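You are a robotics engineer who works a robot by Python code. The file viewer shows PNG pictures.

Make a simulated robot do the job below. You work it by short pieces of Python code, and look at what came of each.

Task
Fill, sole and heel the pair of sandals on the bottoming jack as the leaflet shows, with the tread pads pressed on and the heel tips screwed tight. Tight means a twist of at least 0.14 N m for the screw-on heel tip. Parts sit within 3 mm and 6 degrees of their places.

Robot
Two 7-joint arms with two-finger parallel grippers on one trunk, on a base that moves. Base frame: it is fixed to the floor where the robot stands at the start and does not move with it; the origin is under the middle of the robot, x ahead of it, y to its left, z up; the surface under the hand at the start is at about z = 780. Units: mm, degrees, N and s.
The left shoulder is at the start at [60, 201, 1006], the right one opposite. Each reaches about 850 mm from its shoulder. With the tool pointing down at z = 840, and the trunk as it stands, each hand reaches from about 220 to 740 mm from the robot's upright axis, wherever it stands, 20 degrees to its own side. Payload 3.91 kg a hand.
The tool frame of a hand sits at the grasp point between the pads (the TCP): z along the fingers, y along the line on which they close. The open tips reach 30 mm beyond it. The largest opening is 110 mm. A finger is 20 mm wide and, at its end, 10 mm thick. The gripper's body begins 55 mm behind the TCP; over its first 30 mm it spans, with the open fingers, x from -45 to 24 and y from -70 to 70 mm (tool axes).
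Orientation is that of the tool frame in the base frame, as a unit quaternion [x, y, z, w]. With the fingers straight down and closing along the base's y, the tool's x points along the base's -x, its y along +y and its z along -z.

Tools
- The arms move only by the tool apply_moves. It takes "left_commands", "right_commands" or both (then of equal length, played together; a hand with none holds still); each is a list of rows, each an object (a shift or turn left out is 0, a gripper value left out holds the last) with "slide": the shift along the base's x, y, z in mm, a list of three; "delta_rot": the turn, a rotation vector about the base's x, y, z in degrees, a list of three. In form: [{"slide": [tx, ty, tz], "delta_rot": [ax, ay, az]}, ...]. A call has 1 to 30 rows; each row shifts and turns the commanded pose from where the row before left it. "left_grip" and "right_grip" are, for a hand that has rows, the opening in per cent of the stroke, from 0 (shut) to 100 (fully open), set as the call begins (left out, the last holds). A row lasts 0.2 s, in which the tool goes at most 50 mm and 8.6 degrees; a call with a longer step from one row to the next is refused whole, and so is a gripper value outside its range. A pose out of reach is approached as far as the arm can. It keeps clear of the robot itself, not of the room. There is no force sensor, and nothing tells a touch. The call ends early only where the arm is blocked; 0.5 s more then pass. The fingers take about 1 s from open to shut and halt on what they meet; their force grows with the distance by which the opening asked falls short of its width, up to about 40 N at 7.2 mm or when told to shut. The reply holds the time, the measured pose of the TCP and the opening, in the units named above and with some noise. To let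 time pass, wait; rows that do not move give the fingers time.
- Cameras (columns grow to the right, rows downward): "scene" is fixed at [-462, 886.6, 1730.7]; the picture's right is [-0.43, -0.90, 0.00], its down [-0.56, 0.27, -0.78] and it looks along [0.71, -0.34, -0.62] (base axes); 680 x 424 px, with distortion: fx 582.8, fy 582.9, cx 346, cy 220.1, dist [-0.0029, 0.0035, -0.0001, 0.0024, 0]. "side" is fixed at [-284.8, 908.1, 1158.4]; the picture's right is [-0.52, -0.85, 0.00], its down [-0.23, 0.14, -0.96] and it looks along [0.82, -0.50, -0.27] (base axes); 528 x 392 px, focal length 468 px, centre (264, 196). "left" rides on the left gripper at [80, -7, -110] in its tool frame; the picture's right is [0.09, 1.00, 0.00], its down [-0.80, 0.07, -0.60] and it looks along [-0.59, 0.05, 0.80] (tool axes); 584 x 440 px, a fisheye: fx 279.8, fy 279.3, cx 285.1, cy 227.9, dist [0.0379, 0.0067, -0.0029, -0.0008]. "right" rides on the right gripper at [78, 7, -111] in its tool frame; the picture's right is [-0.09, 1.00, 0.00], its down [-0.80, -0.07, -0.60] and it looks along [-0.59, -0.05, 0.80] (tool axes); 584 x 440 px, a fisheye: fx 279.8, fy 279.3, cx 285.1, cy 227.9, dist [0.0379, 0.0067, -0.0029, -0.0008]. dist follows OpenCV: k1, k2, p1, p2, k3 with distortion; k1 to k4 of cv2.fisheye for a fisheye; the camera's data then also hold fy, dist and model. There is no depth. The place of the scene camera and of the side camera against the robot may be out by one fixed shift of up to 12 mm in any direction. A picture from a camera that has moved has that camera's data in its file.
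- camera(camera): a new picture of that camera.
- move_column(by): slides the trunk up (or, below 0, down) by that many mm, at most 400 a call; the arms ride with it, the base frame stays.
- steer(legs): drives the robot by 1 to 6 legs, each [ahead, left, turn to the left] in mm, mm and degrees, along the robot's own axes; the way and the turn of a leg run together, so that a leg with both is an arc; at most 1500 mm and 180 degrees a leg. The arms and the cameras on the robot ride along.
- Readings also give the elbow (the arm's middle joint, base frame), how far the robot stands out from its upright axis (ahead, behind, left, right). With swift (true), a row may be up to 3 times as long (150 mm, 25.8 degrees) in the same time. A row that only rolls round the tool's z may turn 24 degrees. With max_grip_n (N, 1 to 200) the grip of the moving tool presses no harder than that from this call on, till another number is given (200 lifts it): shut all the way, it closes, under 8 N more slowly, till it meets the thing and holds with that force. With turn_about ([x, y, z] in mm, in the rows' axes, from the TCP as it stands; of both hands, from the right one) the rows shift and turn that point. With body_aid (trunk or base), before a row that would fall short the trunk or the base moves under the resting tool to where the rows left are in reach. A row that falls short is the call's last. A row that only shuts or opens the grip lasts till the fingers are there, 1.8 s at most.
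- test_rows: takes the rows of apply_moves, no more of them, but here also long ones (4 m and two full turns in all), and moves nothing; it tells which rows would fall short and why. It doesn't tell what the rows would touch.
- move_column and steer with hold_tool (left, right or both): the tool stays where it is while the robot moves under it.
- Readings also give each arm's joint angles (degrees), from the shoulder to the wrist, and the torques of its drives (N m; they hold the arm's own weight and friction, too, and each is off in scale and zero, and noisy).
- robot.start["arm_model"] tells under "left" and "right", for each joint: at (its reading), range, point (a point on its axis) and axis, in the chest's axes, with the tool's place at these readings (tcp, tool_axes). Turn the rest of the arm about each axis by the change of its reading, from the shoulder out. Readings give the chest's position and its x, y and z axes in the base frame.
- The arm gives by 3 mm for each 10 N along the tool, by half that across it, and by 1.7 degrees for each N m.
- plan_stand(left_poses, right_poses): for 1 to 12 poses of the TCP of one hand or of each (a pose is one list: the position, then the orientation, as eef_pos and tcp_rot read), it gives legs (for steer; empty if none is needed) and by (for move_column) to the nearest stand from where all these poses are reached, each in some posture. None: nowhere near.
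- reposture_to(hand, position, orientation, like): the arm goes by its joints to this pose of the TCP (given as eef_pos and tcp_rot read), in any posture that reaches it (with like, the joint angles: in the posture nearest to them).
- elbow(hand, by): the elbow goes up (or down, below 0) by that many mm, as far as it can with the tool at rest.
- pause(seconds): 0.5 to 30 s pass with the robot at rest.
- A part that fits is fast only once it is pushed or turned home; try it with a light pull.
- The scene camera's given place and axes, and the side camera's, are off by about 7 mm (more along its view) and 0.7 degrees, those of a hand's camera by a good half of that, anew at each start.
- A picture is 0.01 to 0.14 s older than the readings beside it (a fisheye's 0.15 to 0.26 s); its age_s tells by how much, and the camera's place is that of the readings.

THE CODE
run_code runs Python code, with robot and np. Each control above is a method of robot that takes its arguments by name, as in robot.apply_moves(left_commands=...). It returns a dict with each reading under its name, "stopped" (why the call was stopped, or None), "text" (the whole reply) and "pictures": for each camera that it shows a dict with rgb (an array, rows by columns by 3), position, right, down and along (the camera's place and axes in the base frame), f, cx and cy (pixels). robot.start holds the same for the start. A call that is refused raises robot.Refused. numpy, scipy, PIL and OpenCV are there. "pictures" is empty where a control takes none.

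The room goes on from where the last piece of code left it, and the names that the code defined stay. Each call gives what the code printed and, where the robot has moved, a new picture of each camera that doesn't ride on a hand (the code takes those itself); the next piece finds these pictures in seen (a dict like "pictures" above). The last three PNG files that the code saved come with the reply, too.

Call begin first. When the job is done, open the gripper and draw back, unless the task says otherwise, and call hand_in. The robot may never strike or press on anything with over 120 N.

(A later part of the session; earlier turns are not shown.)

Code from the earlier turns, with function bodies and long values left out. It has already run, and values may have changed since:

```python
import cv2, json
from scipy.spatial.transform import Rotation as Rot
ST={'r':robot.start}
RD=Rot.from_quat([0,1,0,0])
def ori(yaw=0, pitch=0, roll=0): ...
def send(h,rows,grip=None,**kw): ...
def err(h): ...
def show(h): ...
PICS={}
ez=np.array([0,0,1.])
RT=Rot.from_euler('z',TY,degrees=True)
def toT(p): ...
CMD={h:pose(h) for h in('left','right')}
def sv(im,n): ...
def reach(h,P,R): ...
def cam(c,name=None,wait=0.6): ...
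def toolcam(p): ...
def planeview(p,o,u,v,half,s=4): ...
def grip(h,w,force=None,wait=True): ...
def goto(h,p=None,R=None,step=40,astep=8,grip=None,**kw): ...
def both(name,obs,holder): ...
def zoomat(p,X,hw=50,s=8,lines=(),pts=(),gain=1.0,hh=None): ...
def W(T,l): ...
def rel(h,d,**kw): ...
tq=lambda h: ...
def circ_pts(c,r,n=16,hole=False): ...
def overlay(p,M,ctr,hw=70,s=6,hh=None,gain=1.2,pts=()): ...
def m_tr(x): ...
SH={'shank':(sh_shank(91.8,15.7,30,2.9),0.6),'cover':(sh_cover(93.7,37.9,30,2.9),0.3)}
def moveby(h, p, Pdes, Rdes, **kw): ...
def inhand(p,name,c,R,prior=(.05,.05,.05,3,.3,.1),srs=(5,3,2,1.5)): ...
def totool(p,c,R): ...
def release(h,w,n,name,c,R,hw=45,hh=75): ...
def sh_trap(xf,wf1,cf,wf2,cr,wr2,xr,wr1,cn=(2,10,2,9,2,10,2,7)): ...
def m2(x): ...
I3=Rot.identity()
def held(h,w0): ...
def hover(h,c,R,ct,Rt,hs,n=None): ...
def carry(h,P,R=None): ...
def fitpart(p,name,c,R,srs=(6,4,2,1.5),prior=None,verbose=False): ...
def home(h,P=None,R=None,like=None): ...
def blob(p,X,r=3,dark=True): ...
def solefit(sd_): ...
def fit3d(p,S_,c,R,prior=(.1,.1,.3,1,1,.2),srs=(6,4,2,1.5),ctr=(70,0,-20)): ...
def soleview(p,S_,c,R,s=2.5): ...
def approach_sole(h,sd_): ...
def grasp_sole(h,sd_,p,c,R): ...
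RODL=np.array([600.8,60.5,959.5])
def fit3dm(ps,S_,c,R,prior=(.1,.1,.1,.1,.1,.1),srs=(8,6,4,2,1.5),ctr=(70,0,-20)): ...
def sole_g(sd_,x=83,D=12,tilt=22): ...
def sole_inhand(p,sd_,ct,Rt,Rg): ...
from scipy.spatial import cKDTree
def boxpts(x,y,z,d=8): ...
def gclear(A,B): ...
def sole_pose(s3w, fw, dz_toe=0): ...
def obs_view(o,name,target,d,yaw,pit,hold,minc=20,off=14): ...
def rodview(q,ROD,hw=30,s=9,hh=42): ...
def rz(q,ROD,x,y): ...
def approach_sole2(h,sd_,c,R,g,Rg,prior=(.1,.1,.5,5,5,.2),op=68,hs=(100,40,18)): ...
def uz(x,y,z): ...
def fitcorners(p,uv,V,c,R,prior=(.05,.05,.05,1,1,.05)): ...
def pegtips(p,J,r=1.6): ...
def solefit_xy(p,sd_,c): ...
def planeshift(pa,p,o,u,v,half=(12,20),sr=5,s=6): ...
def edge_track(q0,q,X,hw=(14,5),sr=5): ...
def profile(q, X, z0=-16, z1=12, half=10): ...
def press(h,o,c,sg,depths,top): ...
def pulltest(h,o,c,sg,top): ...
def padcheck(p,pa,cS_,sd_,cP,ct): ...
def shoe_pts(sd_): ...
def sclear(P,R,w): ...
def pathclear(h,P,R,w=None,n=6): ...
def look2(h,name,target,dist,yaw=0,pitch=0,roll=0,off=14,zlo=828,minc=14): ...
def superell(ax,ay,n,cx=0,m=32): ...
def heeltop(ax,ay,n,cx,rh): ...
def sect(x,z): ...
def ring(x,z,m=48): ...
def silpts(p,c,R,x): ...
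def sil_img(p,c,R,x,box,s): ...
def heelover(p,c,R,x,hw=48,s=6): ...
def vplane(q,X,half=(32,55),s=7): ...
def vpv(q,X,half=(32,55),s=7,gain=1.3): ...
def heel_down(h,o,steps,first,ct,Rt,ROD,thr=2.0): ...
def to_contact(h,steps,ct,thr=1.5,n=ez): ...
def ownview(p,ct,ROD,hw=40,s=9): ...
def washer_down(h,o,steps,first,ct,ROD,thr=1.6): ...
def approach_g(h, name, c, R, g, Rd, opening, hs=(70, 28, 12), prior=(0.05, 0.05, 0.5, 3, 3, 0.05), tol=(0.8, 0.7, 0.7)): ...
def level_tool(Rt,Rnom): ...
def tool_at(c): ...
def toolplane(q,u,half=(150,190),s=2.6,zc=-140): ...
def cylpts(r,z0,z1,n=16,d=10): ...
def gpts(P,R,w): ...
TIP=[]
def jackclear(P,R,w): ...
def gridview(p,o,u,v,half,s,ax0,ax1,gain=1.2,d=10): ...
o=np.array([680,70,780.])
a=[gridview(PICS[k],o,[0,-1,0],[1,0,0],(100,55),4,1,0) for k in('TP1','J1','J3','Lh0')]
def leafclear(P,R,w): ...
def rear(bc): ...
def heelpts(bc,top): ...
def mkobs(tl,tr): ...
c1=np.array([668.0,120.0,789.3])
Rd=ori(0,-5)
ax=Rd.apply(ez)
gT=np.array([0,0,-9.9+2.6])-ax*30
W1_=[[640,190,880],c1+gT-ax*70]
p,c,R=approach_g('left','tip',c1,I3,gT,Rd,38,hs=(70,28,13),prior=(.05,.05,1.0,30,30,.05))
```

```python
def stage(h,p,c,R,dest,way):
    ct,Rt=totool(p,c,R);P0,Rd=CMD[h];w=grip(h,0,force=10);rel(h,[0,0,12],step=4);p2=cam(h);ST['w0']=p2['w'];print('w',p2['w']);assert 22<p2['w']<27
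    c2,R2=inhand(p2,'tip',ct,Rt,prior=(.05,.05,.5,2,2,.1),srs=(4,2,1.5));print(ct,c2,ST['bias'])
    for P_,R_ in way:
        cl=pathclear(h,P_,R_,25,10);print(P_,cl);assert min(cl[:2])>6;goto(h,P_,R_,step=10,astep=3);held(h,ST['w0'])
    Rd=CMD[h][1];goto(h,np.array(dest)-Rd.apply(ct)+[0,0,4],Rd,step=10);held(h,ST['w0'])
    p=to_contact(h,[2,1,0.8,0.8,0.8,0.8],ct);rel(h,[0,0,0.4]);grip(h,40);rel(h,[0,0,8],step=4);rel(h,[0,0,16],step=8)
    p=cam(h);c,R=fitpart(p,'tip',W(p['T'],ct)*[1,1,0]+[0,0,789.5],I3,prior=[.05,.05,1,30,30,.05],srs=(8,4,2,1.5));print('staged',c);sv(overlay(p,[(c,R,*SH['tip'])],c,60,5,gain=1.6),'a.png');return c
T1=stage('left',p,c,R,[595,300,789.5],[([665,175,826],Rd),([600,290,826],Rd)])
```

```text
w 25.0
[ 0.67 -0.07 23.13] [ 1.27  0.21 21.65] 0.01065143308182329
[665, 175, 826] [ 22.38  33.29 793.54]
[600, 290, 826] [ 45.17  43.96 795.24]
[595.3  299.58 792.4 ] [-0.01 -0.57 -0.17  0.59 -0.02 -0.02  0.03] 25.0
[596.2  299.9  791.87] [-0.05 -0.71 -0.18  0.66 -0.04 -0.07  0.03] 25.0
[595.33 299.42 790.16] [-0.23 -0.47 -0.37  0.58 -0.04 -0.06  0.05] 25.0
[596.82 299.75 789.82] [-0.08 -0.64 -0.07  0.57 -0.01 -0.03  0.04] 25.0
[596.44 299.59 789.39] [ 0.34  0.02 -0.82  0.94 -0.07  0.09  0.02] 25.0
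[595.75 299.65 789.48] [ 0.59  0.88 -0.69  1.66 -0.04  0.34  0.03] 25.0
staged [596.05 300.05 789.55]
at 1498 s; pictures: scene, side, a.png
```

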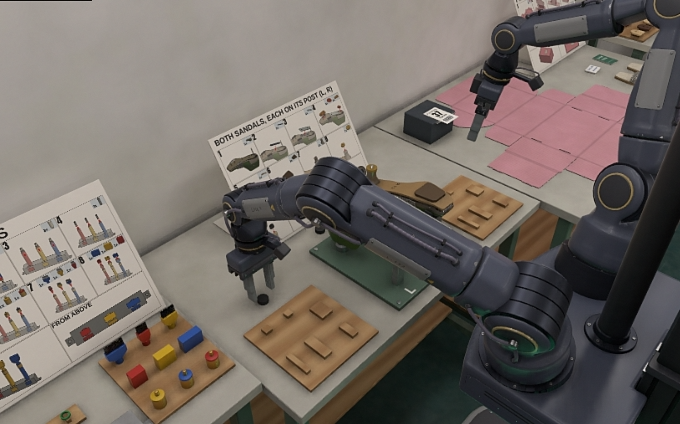

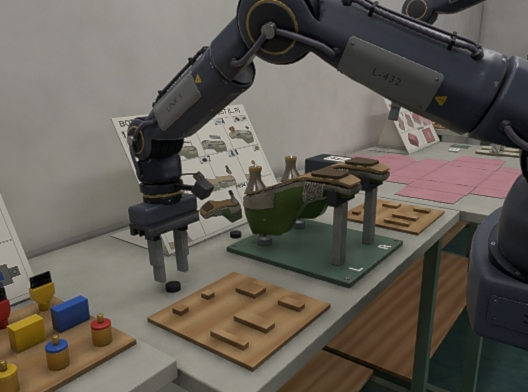

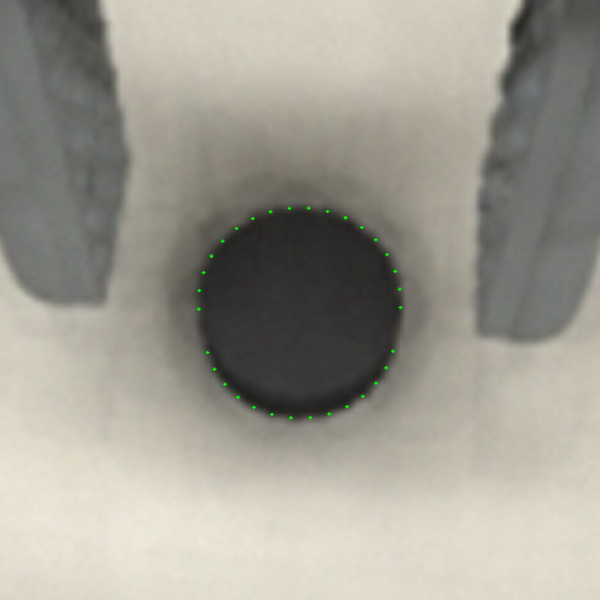

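```python
c2_=np.array([673.1,41.7,789.4]);OBS=mkobs(3,3);SHL=np.array([60,201,1076.]);res=[]
for yw in range(0,41,5):
    for pt in(-6,-4,-2,0,2):
        for rl in(-9,-6,-3,0,3,6,9):
            for gx in(0,4):
                Rd=ori(yw,pt,rl);ax=Rd.apply(ez);tipc=np.r_[c2_[:2],781.5+10*abs(np.sin(np.radians(pt)))+27*abs(np.sin(np.radians(rl)))*0.8]-Rd.apply([gx,0,0])*[1,1,0];Pd=tipc-ax*30
                dw=np.linalg.norm(Pd-ax*210-SHL)
                if dw>649: continue
                cl=[sclear(Pd+[0,0,dz],Rd,35) for dz in(0,15)];res.append((min(min(x[0],x[1]) for x in cl),yw,pt,rl,gx,cl[0][0],cl[0][1],dw,tipc[2]))
res.sort(reverse=True)
for r_ in res[:16]:print(np.round(r_,1))
print([np.round(r_,1).tolist() for r_ in res if r_[3]==0][:5])
```

```text
[ 15.5  10.    0.    6.    0.   15.5  17.7 646.5 783.8]
[ 14.4  10.    2.    9.    4.   15.7  14.4 648.4 785.2]
[ 14.3  10.    2.    6.    4.   14.3  14.6 642.6 784.1]
[ 13.7  10.   -2.    3.    0.   13.7  17.9 648.5 783. ]
[ 13.   25.   -6.   -3.    0.   13.3  13.9 647.5 783.7]
[ 13.    5.    2.    9.    0.   13.   19.7 641.6 785.2]
[ 12.9   5.    2.    9.    4.   12.9  16.3 645.3 785.2]
[ 12.8  15.   -2.    0.    4.   12.8  12.8 646.5 781.8]
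[ 12.6  15.   -2.    0.    0.   12.6  16.1 643.1 781.8]
[ 12.6  15.    0.    3.    4.   16.3  12.6 645.4 782.6]
[ 12.5  15.    0.    6.    0.   12.5  15.7 648.4 783.8]
[ 12.5  15.    2.    6.    4.   12.5  12.7 644.7 784.1]
[ 12.5  15.    2.    3.    4.   12.5  12.9 638.2 783. ]
[ 12.3  15.    0.    3.    0.   12.3  15.9 642.  782.6]
[ 11.8  10.    2.    6.    0.   11.8  17.9 639.1 784.1]
[ 11.8  10.    2.    9.    0.   11.8  17.7 644.9 785.2]
[[12.8, 15.0, -2.0, 0.0, 4.0, 12.8, 12.8, 646.5, 781.8], [12.6, 15.0, -2.0, 0.0, 0.0, 12.6, 16.1, 643.1, 781.8], [11.7, 20.0, -2.0, 0.0, 0.0, 12.0, 14.3, 642.7, 781.8], [11.1, 20.0, -2.0, 0.0, 4.0, 15.8, 11.1, 646.0, 781.8], [11.1, 20.0, 0.0, 0.0, 4.0, 12.8, 11.1, 639.1, 781.5]]
at 1498 s; pictures: none, as the robot has not moved
```

```python
R2_=ori(15,-2);ax=R2_.apply(ez);gT2=np.array([0,0,-9.9+2.4])-ax*30
WP=[([570,250,950],ori(0,0)),([560,170,1040],ori(0,0)),([620,5,1030],ori(0,0)),([668,5,975],ori(0,0)),([674,5,900],ori(0,0)),([675,12,850],ori(3,0)),([675,28,834],ori(9,-1)),(c2_+gT2-ax*16,R2_),(c2_+gT2,R2_)]
P0,R0=CMD['left'];rows=[]
for P_,R_ in WP:
    P_=np.array(P_,float);dr=(R_*R0.inv()).as_rotvec();cl=np.array([sclear(P0+(P_-P0)*t,Rot.from_rotvec(dr*t)*R0,36) for t in np.linspace(0.1,1,10)]).min(0)
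    print(P_,cl,np.linalg.norm(P_-R_.apply(ez)*210-SHL).round(0));rows.append({'slide':RT.apply(P_-P0).tolist(),'delta_rot':RT.apply(np.degrees(dr)).tolist()});P0,R0=P_,R_
print(robot.test_rows(left_commands=rows)['text'])
```

```text
[570. 250. 950.] [128.84 118.81 815.53] 519.0
[ 560.  170. 1040.] [ 93.04 187.17 929.  ] 530.0
[ 620.    5. 1030.] [  38.64  179.97 1000.  ] 616.0
[668.   5. 975.] [ 34.35 110.55 945.  ] 648.0
[674.   5. 900.] [ 35.25  66.85 870.  ] 645.0
[675.  12. 850.] [ 21.83  38.99 820.  ] 644.0
[675.  28. 834.] [ 16.81  28.63 803.83] 643.0
[674.65  42.12 827.87] [ 14.9   23.76 797.54] 642.0
[674.11  41.97 811.88] [ 12.63  16.   781.55] 643.0
every row is in reach
at 1498 s; pictures: scene, side
```

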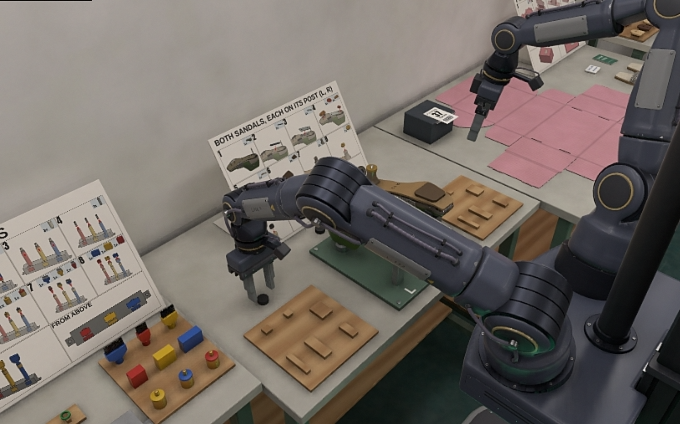

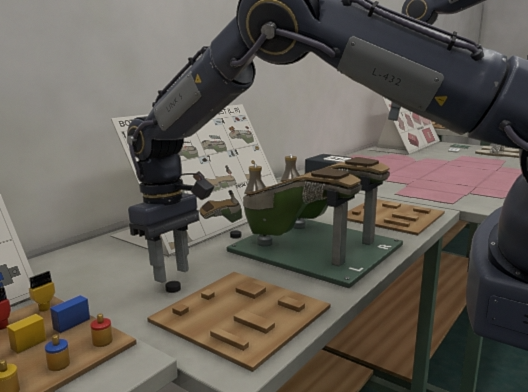

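```python
for i,(P_,R_) in enumerate(WP[:6]):
    P_=np.array(P_,float)
    if i==3: P_[0]=662
    goto('left',P_,R_,step=30 if i<3 else 12,grip=36/1.1)
show('left');print(toT(ST['r']['left_elbow']))
goto('right',[560,-260,1030],ori(70,35))
q=obs_view('right','G2',[640,30,900],330,82,52,'left');print(sclear(*CMD['right'],110))
if q: sv(zoomat(q,[640,30,900],130,4,gain=1.5,hh=110),'a.png')
```

```text
left p [675.03  13.12 850.3 ] err [0.03 1.12 0.3 ] [-0.04 -0.23  0.22] w 36.8 q [-14.6, 87.5, 6.1, 20.9, -26.1, 78.2, 25.1]
[ 389.87  130.65 1117.1 ]
(np.float64(60.675921762283124), np.float64(127.67306967417005), np.float64(1000.9995554393532))
at 1516 s; pictures: scene, side, a.png
```

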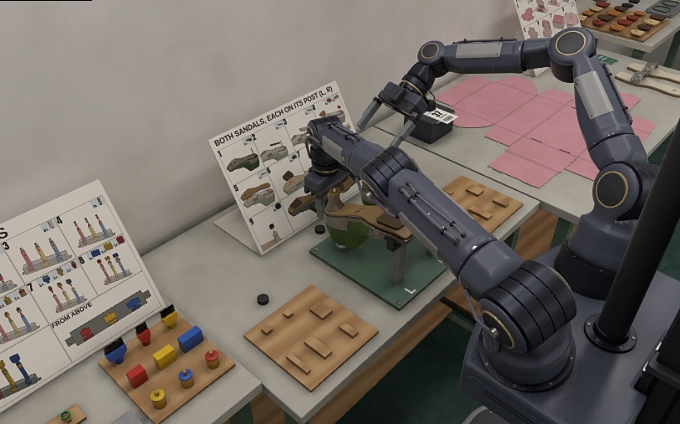

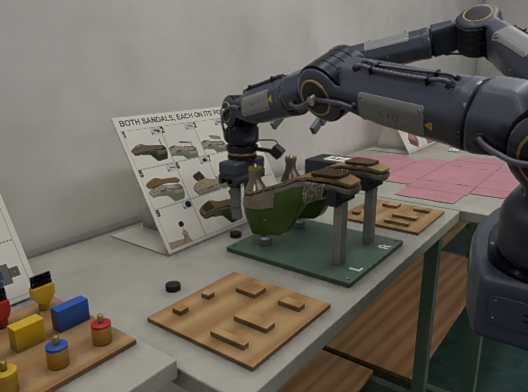

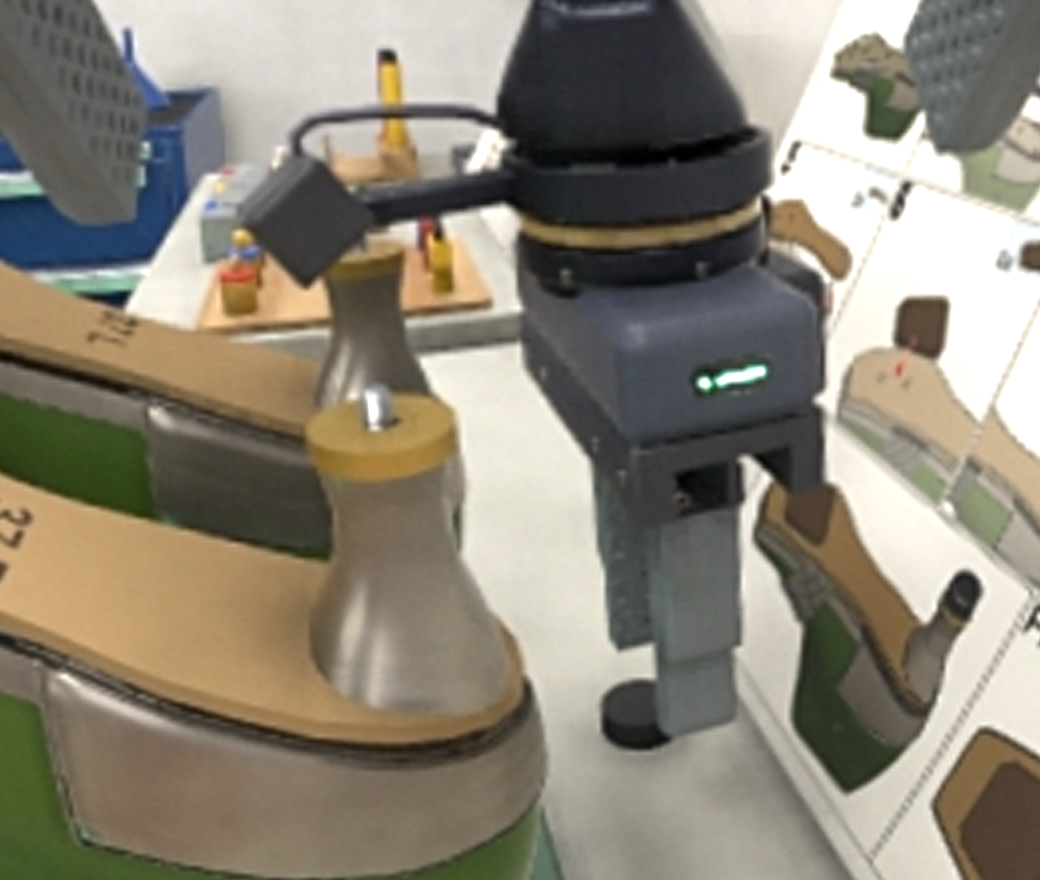

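```python
goto('left',*WP[6],step=8);goto('left',*WP[7],step=8);t0=tq('left');c=c2_.copy();R=I3;up=-ax
for i,hh in enumerate([11,2,0,0,0,0]):
    p=cam('left');c,R=fitpart(p,'tip',c,R,prior=[.05,.05,1.5,30,30,.05]);e=R2_.inv().apply(p['T'][0]-c-gT2);print(i,c,'err',e,(tq('left')-t0)[:6],ST['bias'])
    if i>=3 and np.all(np.abs(e)<(1.2,0.8,0.8)) or i==5:break
    moveby('left',p,c+gT2+up*hh,R2_,step=5)
q=both('G2','right','left');sv(zoomat(q,[640,30,880],110,4,gain=1.5,hh=110),'b.png');sv(overlay(p,[(c,R,*SH['tip'])],c,60,5,gain=1.6),'a.png');show('left')
```

```text
0 [672.87  42.64 789.42] err [ -0.32  -0.63 -16.4 ] [ 0.23  0.   -0.1   0.24  0.02 -0.11] 0.20345688563680545
1 [672.99  41.54 789.44] err [ -0.04   0.62 -11.57] [ 0.15  0.11  0.03  0.32  0.01 -0.1 ] 0.20818795069572643
2 [672.65  41.39 789.46] err [ 0.12 -0.41 -1.63] [ 0.1   0.17 -0.17  0.43  0.03 -0.12] 0.21781199362610687
3 [672.46  42.08 789.49] err [-0.43  1.01  0.88] [ 0.21  0.37  0.    0.51  0.   -0.11] 0.1603081975263151
4 [673.17  42.22 789.51] err [ 0.56 -0.54 -1.1 ] [ 0.19  0.12 -0.28  0.52  0.04 -0.11] 0.20479254207341738
5 [673.98  41.58 789.53] err [ 0.21  0.12 -0.37] [ 0.01 -0.22 -0.12  0.49  0.05 -0.12] 0.27317530606659934
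left p [674.56  42.35 812.7 ] err [ 0.38 -0.14  0.7 ] [ 0.16 -0.08 -0.13] w 35.9 q [-11.0, 89.6, 4.9, 21.3, -24.6, 76.2, 33.9]
at 1525 s; pictures: scene, side, b.png, a.png
```

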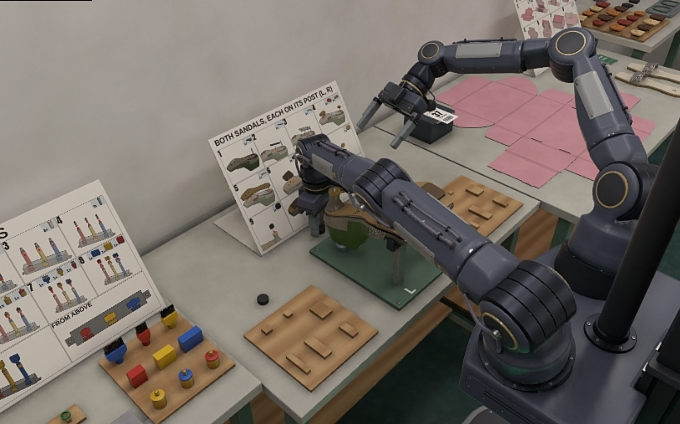

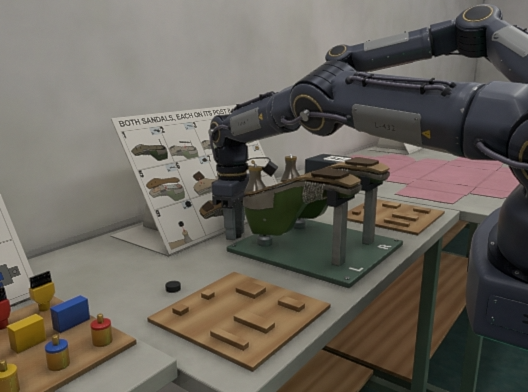

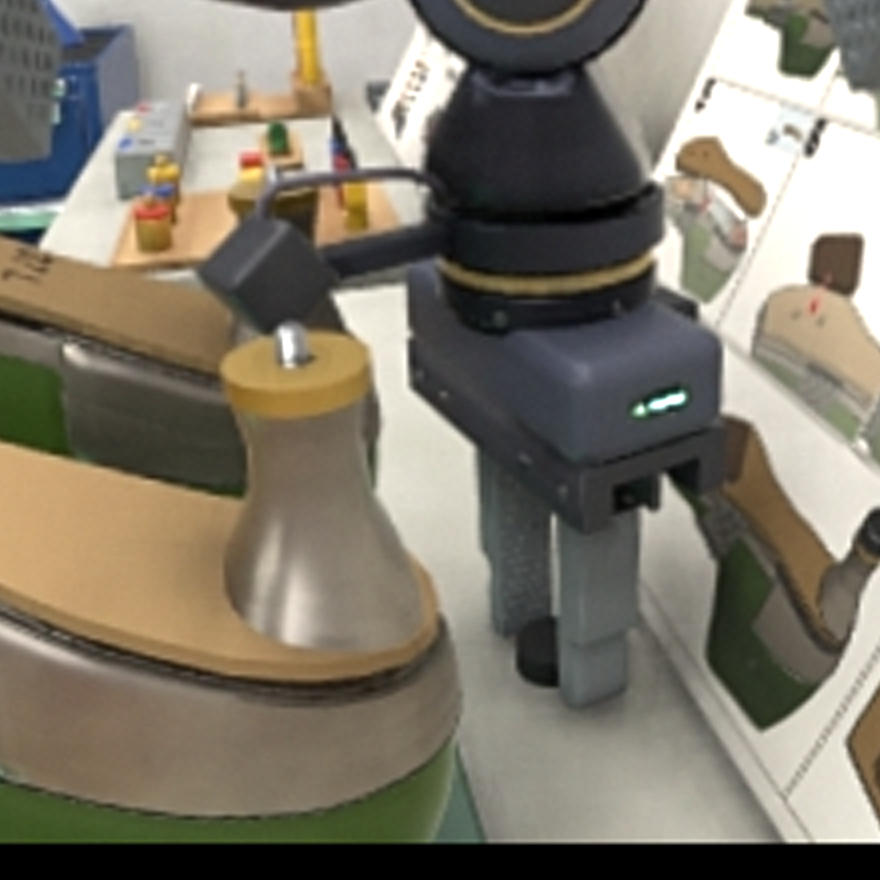

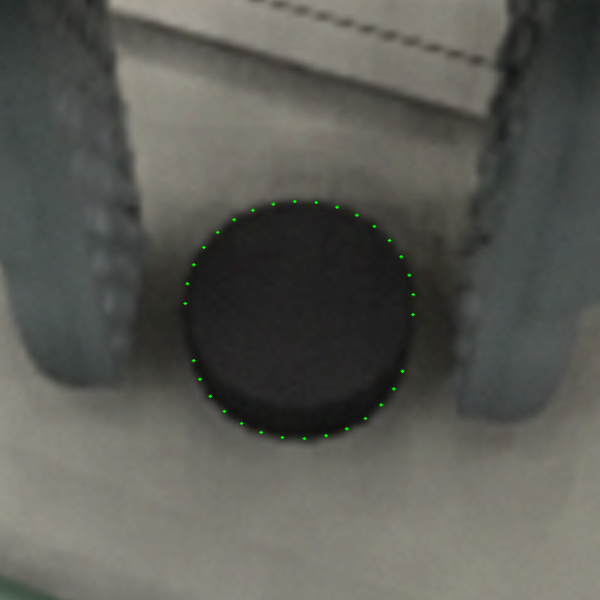

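```python
goto('right',[520,-290,1050],ori(60,30))
p=cam('left');c,R=fitpart(p,'tip',c,R,prior=[.05,.05,1.5,30,30,.05])
way=[(np.array(a,float),b) for a,b in(WP[6],WP[5],WP[4],([662,5,975],ori(0,0)),WP[2],WP[1])]+[(np.array([590,225,880.]),ori(0,-2))]
T2=stage('left',p,c,R,[595,225,789.5],way)
```

```text
w 24.9
[-0.02 -0.09 22.96] [ 2.13  0.18 21.07] 0.008688888702046317
[675.  28. 834.] [ 15.17  23.98 794.68]
[675.  12. 850.] [ 16.98  30.35 805.44]
[674.   5. 900.] [ 24.61  42.   825.  ]
[662.   5. 975.] [ 35.51  71.73 877.5 ]
[ 620.    5. 1030.] [ 35.32 122.12 950.5 ]
[ 560.  170. 1040.] [  39.01  185.63 1001.  ]
[590. 225. 880.] [ 82.24 129.28 849.67]
[594.77 226.38 792.37] [ 0.51 -0.57  0.22  0.09  0.03  0.05 -0.05] 24.9
[594.38 225.35 791.4 ] [ 0.23 -0.58  0.05  0.35  0.04  0.05 -0.07] 24.9
[594.84 225.4  789.52] [ 0.36 -0.52  0.16  0.19  0.02  0.02 -0.05] 24.9
[594.48 226.02 789.42] [ 0.86  0.41 -0.42  0.49 -0.12  0.2  -0.05] 24.9
[594.32 226.03 789.42] [ 0.55  1.32 -0.11  1.48  0.15  0.33 -0.07] 24.9
staged [593.18 226.99 789.54]
at 1557 s; pictures: scene, side, a.png
```

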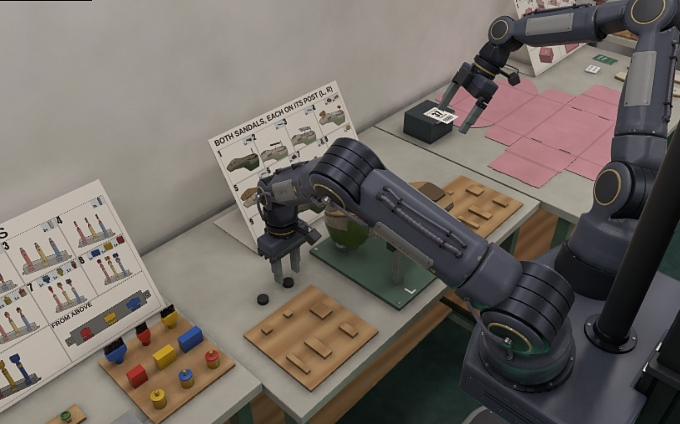

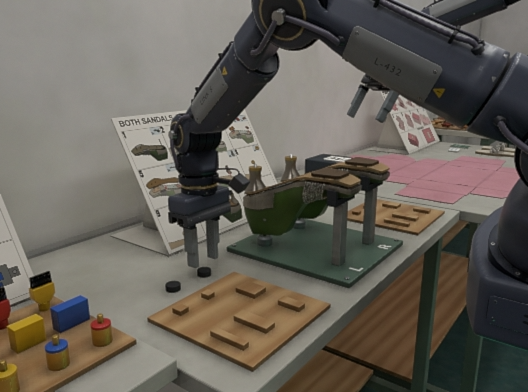

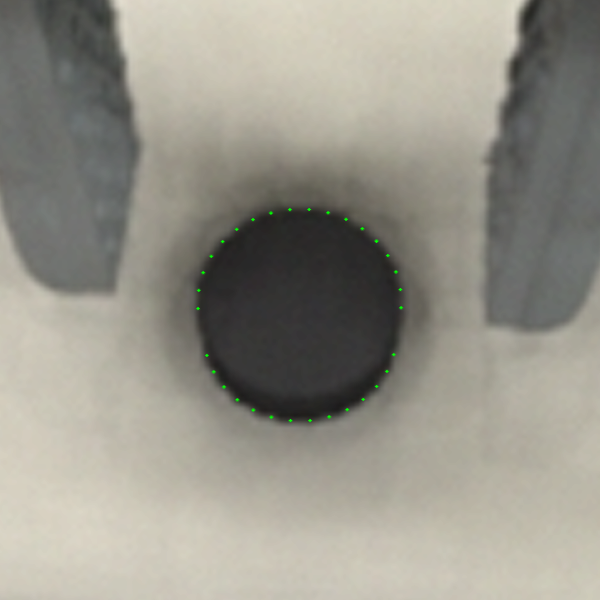

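```python
def pick_tip(c):
    Rd=ori(0,0);g_=np.array([0,0,-9.9+1.8+30])
    p,c,R=approach_g('left','tip',c,I3,g_,Rd,38,hs=(45,26,12),prior=(.05,.05,3.0,30,30,.05),tol=(0.45,0.7,0.6))
    ct0,Rt0=totool(p,c,R);w=grip('left',0,force=14);rel('left',[0,0,12],step=4);p2=cam('left');ST['w0']=p2['w']
    ct,Rt=inhand(p2,'tip',ct0,Rt0,prior=(.05,.05,5,10,10,.1),srs=(4,2,1.5));print('w',p2['w'],ct0,ct,ST['bias']);assert 22<p2['w']<27
    sv(overlay(toolcam(p2),[(ct,Rt,*SH['tip'])],ct,50,6,gain=1.6),'b.png');return ct
rel('left',[0,0,25]);ctT=pick_tip(T1)
goto('left',[540,260,930],ori(-30,15),step=14,astep=5);held('left',ST['w0'])
Ph=np.array([450,225,1020.]);Rh=ori(-90,70);goto('left',Ph,Rh,step=12,astep=4);held('left',ST['w0']);tg=Ph+Rh.apply([0,0,28])
q=obs_view('right','U2',tg,215,88,72,'left')
if q: sv(zoomat(q,tg,40,12,gain=2.6),'a.png')
```

```text
0 part [594.48 300.21 789.56] [-0.  0.  0.] err [  0.13   1.64 -25.58] bias 0.14
1 part [595.69 300.61 789.56] [-0.  0.  0.] err [  0.39  -1.48 -13.53] bias 0.27
2 part [595.43 300.13 789.57] [-0.  0.  0.] err [-0.56  1.33 -0.75] bias 0.16
3 part [595.53 299.46 789.58] [-0.  0.  0.] err [-0.23 -0.48  0.1 ] bias 0.14
left p [595.89 300.01 810.5 ] err [ 0.46 -0.12 -0.97] [ 0.41 -0.31 -0.04] w 37.6 q [14.0, 60.5, 4.4, 66.9, -30.5, 52.1, 6.9]
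w 25.2 [ 0.29  0.36 21.8 ] [ 0.03  0.26 21.8 ] 0.13160167681111398
at 1578 s; pictures: scene, side, b.png, a.png
```

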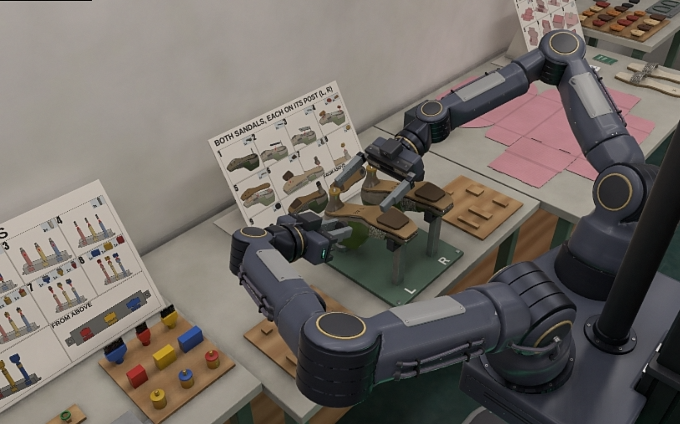

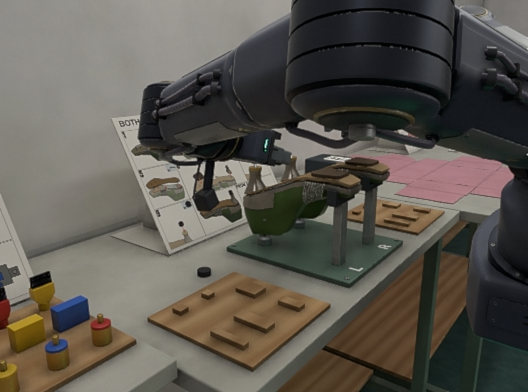

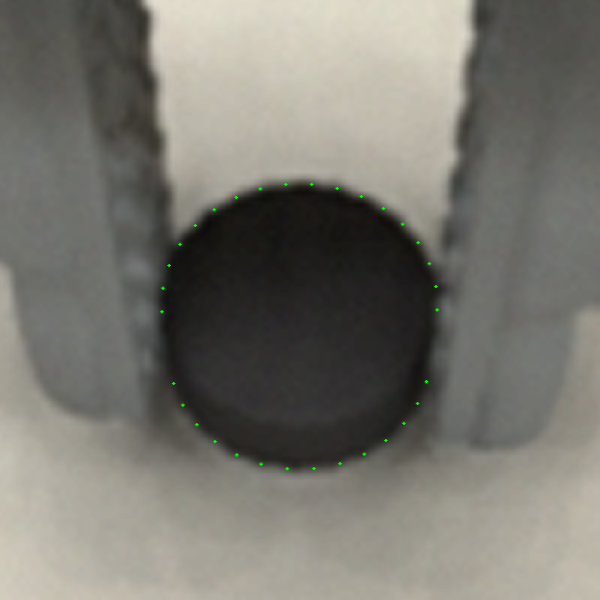

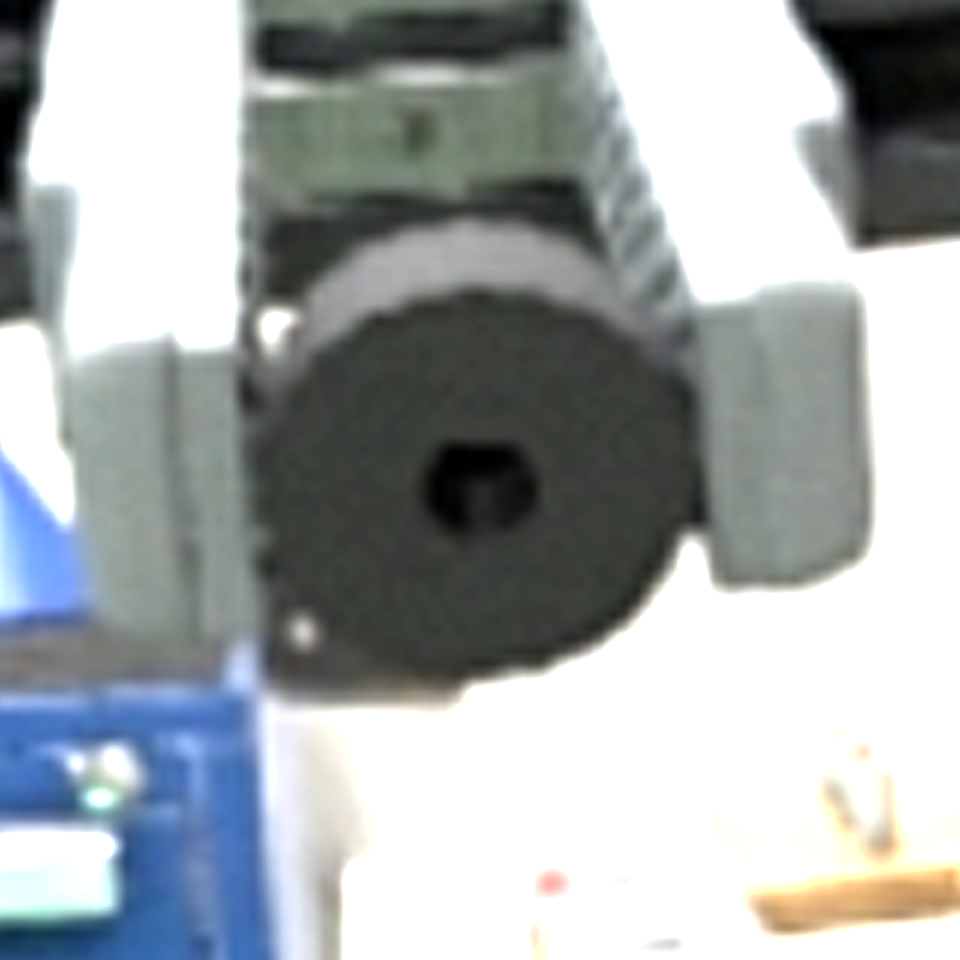

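```python
goto('right',[480,-220,1070],ori(75,50));goto('left',[460,270,1050],ori(0,0),step=14,astep=5);held('left',ST['w0']);home('left',[470,250,1055]);held('left',ST['w0'])
RODL2=np.array([601.8,60.0,959.5]);ctT=np.array([0.0,0.2,21.8])
goto('left',RODL2+[0,0,9.9+21.8+22],ori(0,0),step=14);held('left',ST['w0']);show('left')
q=obs_view('right','x',RODL+[0,0,8],275,90,66,'left');print(sclear(*CMD['right'],110),[gclear((CMD['left'][0]-[0,0,dz],ori(y,0),25),(*CMD['right'],110)).round() for dz in(0,30) for y in range(0,360,45)])
def roll(h,deg,dz=0,step=15,**kw):
    # turn about the vertical tool axis; deg>0 is anticlockwise seen from above
    n=int(np.ceil(abs(deg)/(step if dz==0 else 8)));P,R=CMD[h]
    r=send(h,[{'slide':[0,0,dz/n],'delta_rot':[0,0,deg/n]} for _ in range(n)],**kw);CMD[h]=(P+[0,0,dz],Rot.from_euler('z',deg,degrees=True)*R)
    if r.get('stopped') or np.linalg.norm(err(h)[1])>4: print(r['text'][:600]);print('ERR',err(h))
    return r
```

```text
left [4.4, 21.5, 9.3, 92.4, -24.9, 70.0, 13.5] [ 183.57  320.75 1369.8 ]
left p [ 600.72   61.48 1013.9 ] err [-1.08  1.48  0.7 ] [ 0.39 -0.42  0.3 ] w 25.2 q [-14.7, 54.7, 9.1, 56.3, -27.3, 77.9, 28.5]
(np.float64(74.60248101066227), np.float64(152.576406699941), np.float64(991.6011391311893)) [np.float64(64.0), np.float64(70.0), np.float64(69.0), np.float64(64.0), np.float64(63.0), np.float64(70.0), np.float64(75.0), np.float64(64.0), np.float64(57.0), np.float64(56.0), np.float64(63.0), np.float64(57.0), np.float64(56.0), np.float64(63.0), np.float64(68.0), np.float64(56.0)]
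at 1595 s; pictures: scene, side
```

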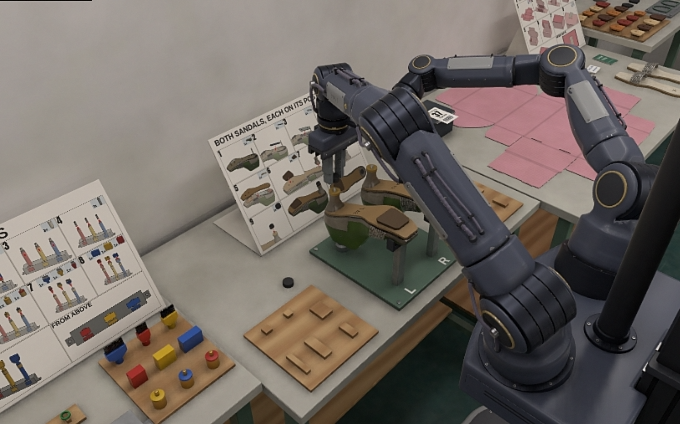

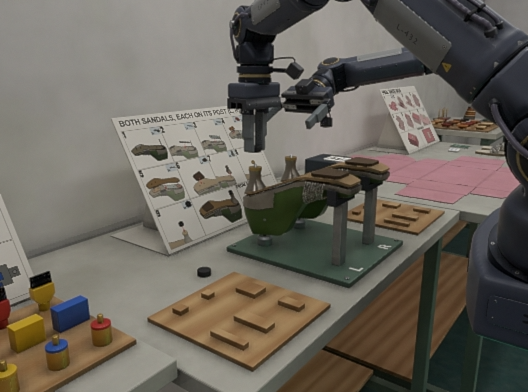

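```python
ims=[];LOG=[]
for d in[120,-30,-90,-90,-60]:
    r=roll('left',d);t_=tq('left');q=both('x','right','left');p=q['other'];yw=(p['T'][1]*RD.inv()).as_euler('ZYX',degrees=True)
    print(yw.round(1),W(p['T'],ctT),p['q'],'tq7',t_[6],tq('left')[6],p['w']);ims.append(vpv(q,RODL2+[0,0,12],half=(26,28),s=6.5))
    held('left',ST['w0'])
sv(np.hstack(ims),'a.png')
```

```text
[120.   -0.6   0.3] [601.45  60.71 992.22] [-25.7, 55.8, -15.5, 55.1, -6.9, 76.5, 138.2] tq7 -0.08 -0.06 25.2
Traceback (most recent call last):
  File "code194", line 4, in <module>
    print(yw.round(1),W(p['T'],ctT),p['q'],'tq7',t_[6],tq('left')[6],p['w']);ims.append(vpv(q,RODL2+[0,0,12],half=(26,28),s=6.5))
                                                                                        ~~~^^^^^^^^^^^^^^^^^^^^^^^^^^^^^^^^^^^^^
  File "code158", line 9, in vpv
    for y in range(0,im.shape[0],s*5): im[y:y+s,x]=(0,255,0)
             ~~~~~^^^^^^^^^^^^^^^^^^^
TypeError: 'float' object cannot be interpreted as an integer
at 1597 s; pictures: scene, side
```

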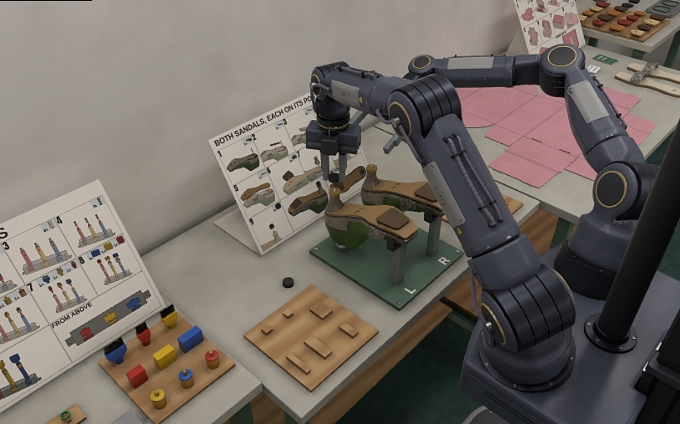

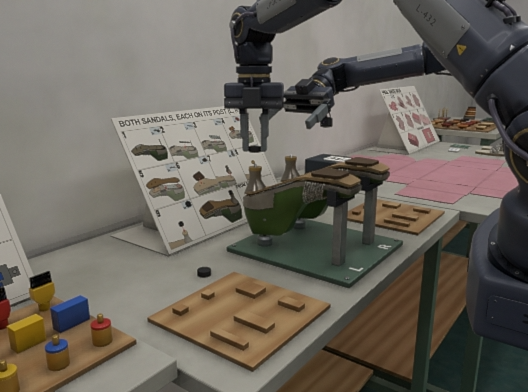

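```python
ims=[vpv(q,RODL2+[0,0,12],half=(24,28),s=7)]
for d in[-30,-90,-90,-60]:
    r=roll('left',d);t_=tq('left');q=both('x','right','left');p=q['other'];yw=(p['T'][1]*RD.inv()).as_euler('ZYX',degrees=True)
    print(yw.round(1),W(p['T'],ctT),p['q'],'tq7',t_[6],tq('left')[6],p['w']);ims.append(vpv(q,RODL2+[0,0,12],half=(24,28),s=7))
    held('left',ST['w0'])
sv(np.hstack(ims),'a.png')
```

```text
[90.2 -0.4  0.4] [601.47  61.04 993.12] [-23.3, 55.2, -10.0, 55.3, -11.5, 76.5, 110.7] tq7 -0.04 0.0 25.2
[ 0.4 -0.4  0.4] [601.46  60.38 993.42] [-15.7, 54.5, 7.4, 56.4, -26.0, 77.6, 28.1] tq7 -0.02 0.01 25.2
[-89.6  -0.3  -0.1] [602.26  61.82 993.08] [-8.2, 56.0, 23.5, 56.2, -37.9, 81.3, -56.9] tq7 -0.01 -0.02 25.2
[-149.8   -0.6    0.1] [601.9   61.9  993.17] [-4.1, 58.2, 33.5, 55.5, -45.8, 84.8, -114.1] tq7 -0.1 -0.01 25.2
at 1605 s; pictures: scene, side, a.png
```

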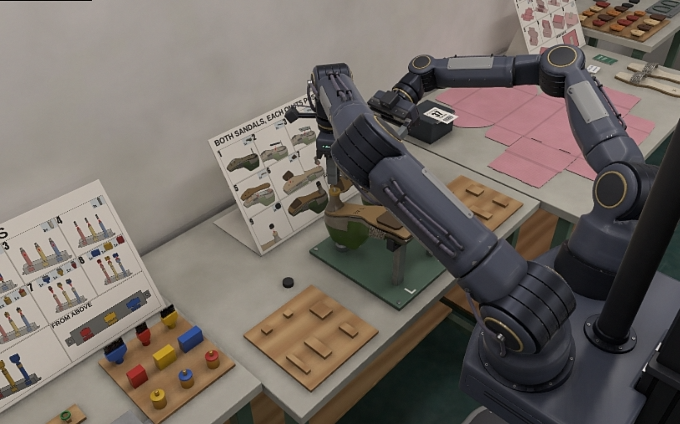

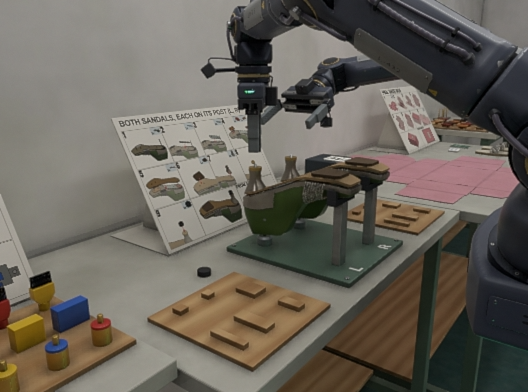

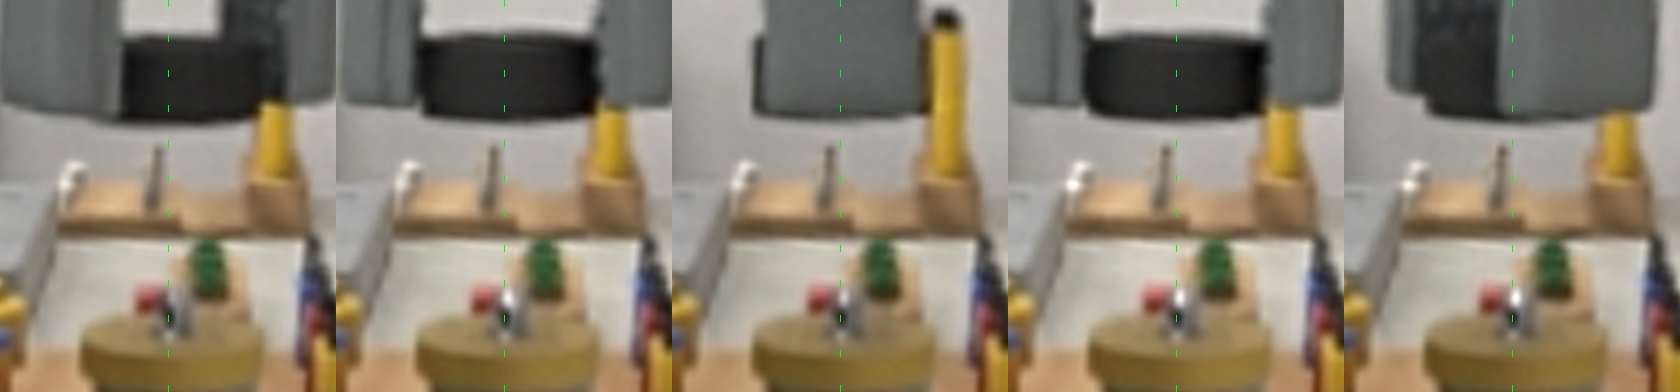

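```python
roll('left',150);rel('left',[0,0,-12],step=4)
def tip_align(q,ROD,ct,wz=952.3):
    p=q['other'];c=W(p['T'],ct)
    cw,_=fitpart(p,'yelo',np.r_[ROD[:2],wz],I3,prior=[.05,.05,10,30,30,.1],srs=(4,2,1.5));print('tip',c,'washer',cw,'off',(c-cw)[:2],ST['bias'])
    return np.hstack([overlay(p,[(cw,I3,*SH['yelo']),(c,I3,*SH['tip'])],c-[0,0,8],42,8,gain=1.5)[:670,:670],vpv(q,ROD+[0,0,2],half=(24,24),s=14)[:670]])
yo=circ_pts((0,0),13.45,48);k_=np.abs(np.arctan2(yo[1][:,1],-yo[1][:,0]))<np.radians(100);SH['yelo']=((yo[0][k_],yo[1][k_]),4.8)
q=both('x','right','left');sv(tip_align(q,RODL2,ctT),'a.png')
```

```text
tip [601.79  60.26 980.73] washer [600.59  59.89 952.3 ] off [1.2  0.37] -0.655250749132154
at 1609 s; pictures: scene, side, a.png
```

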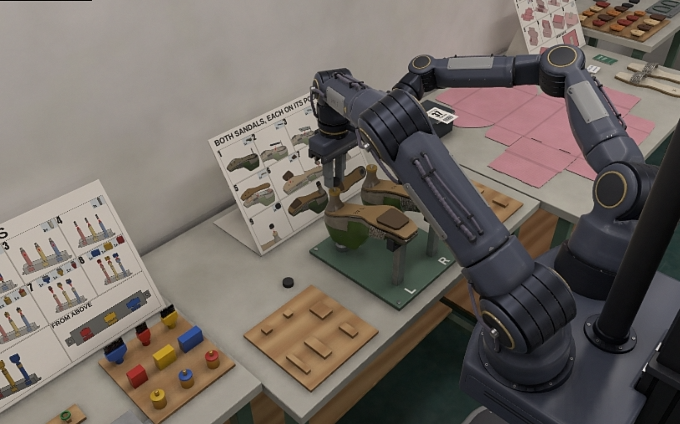

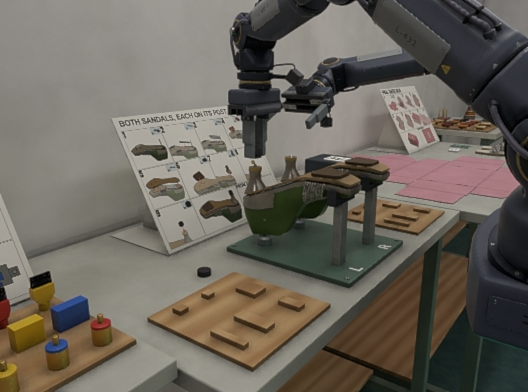

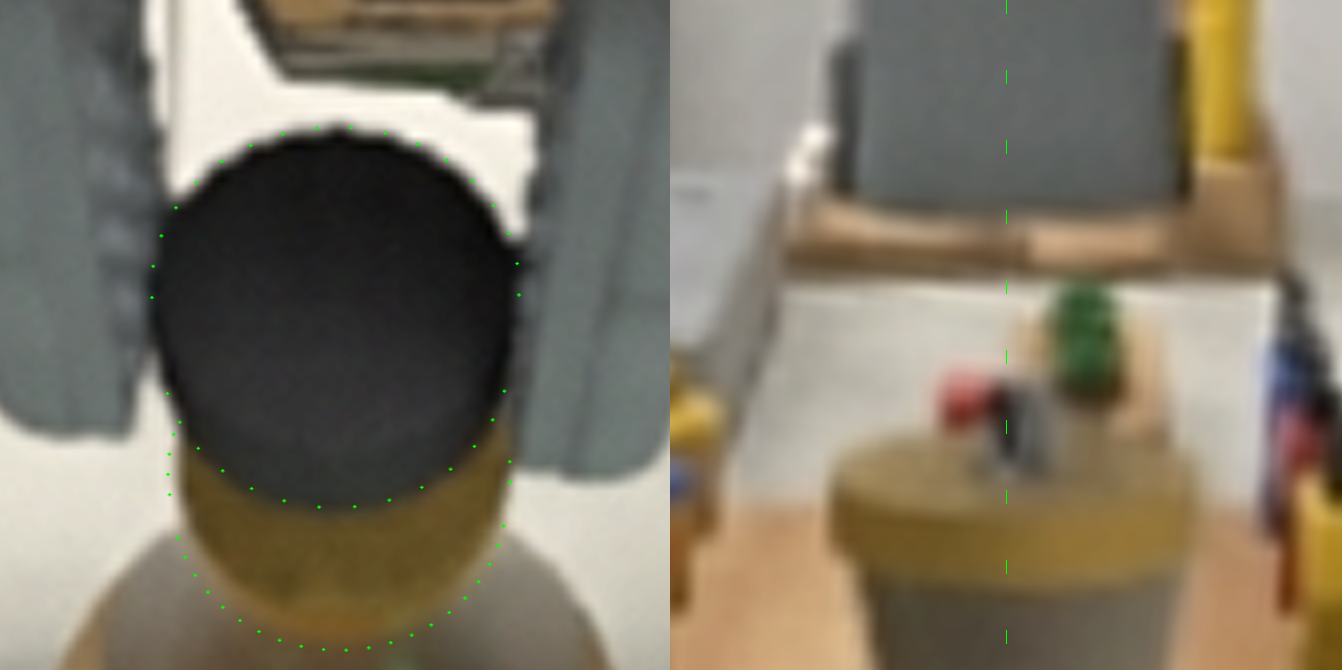

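```python
rel('left',[0.4,-0.4,-8.5],step=3);q=both('x','right','left');im=tip_align(q,RODL2,ctT)
roll('left',120);q=both('x','right','left');print(W(q['other']['T'],ctT))
sv(im,'a.png');sv(np.hstack([vpv(q,RODL2+[0,0,2],half=(24,24),s=14)[:670],zoomat(q['other'],W(q['other']['T'],ctT)-[0,0,8],42,8,gain=1.5)[:670,:670]]),'b.png')
```

```text
tip [603.16  60.56 971.28] washer [604.02  59.7  952.3 ] off [-0.86  0.86] 0.037728079144523974
[602.89  60.46 971.15]
at 1613 s; pictures: scene, side, a.png, b.png
```

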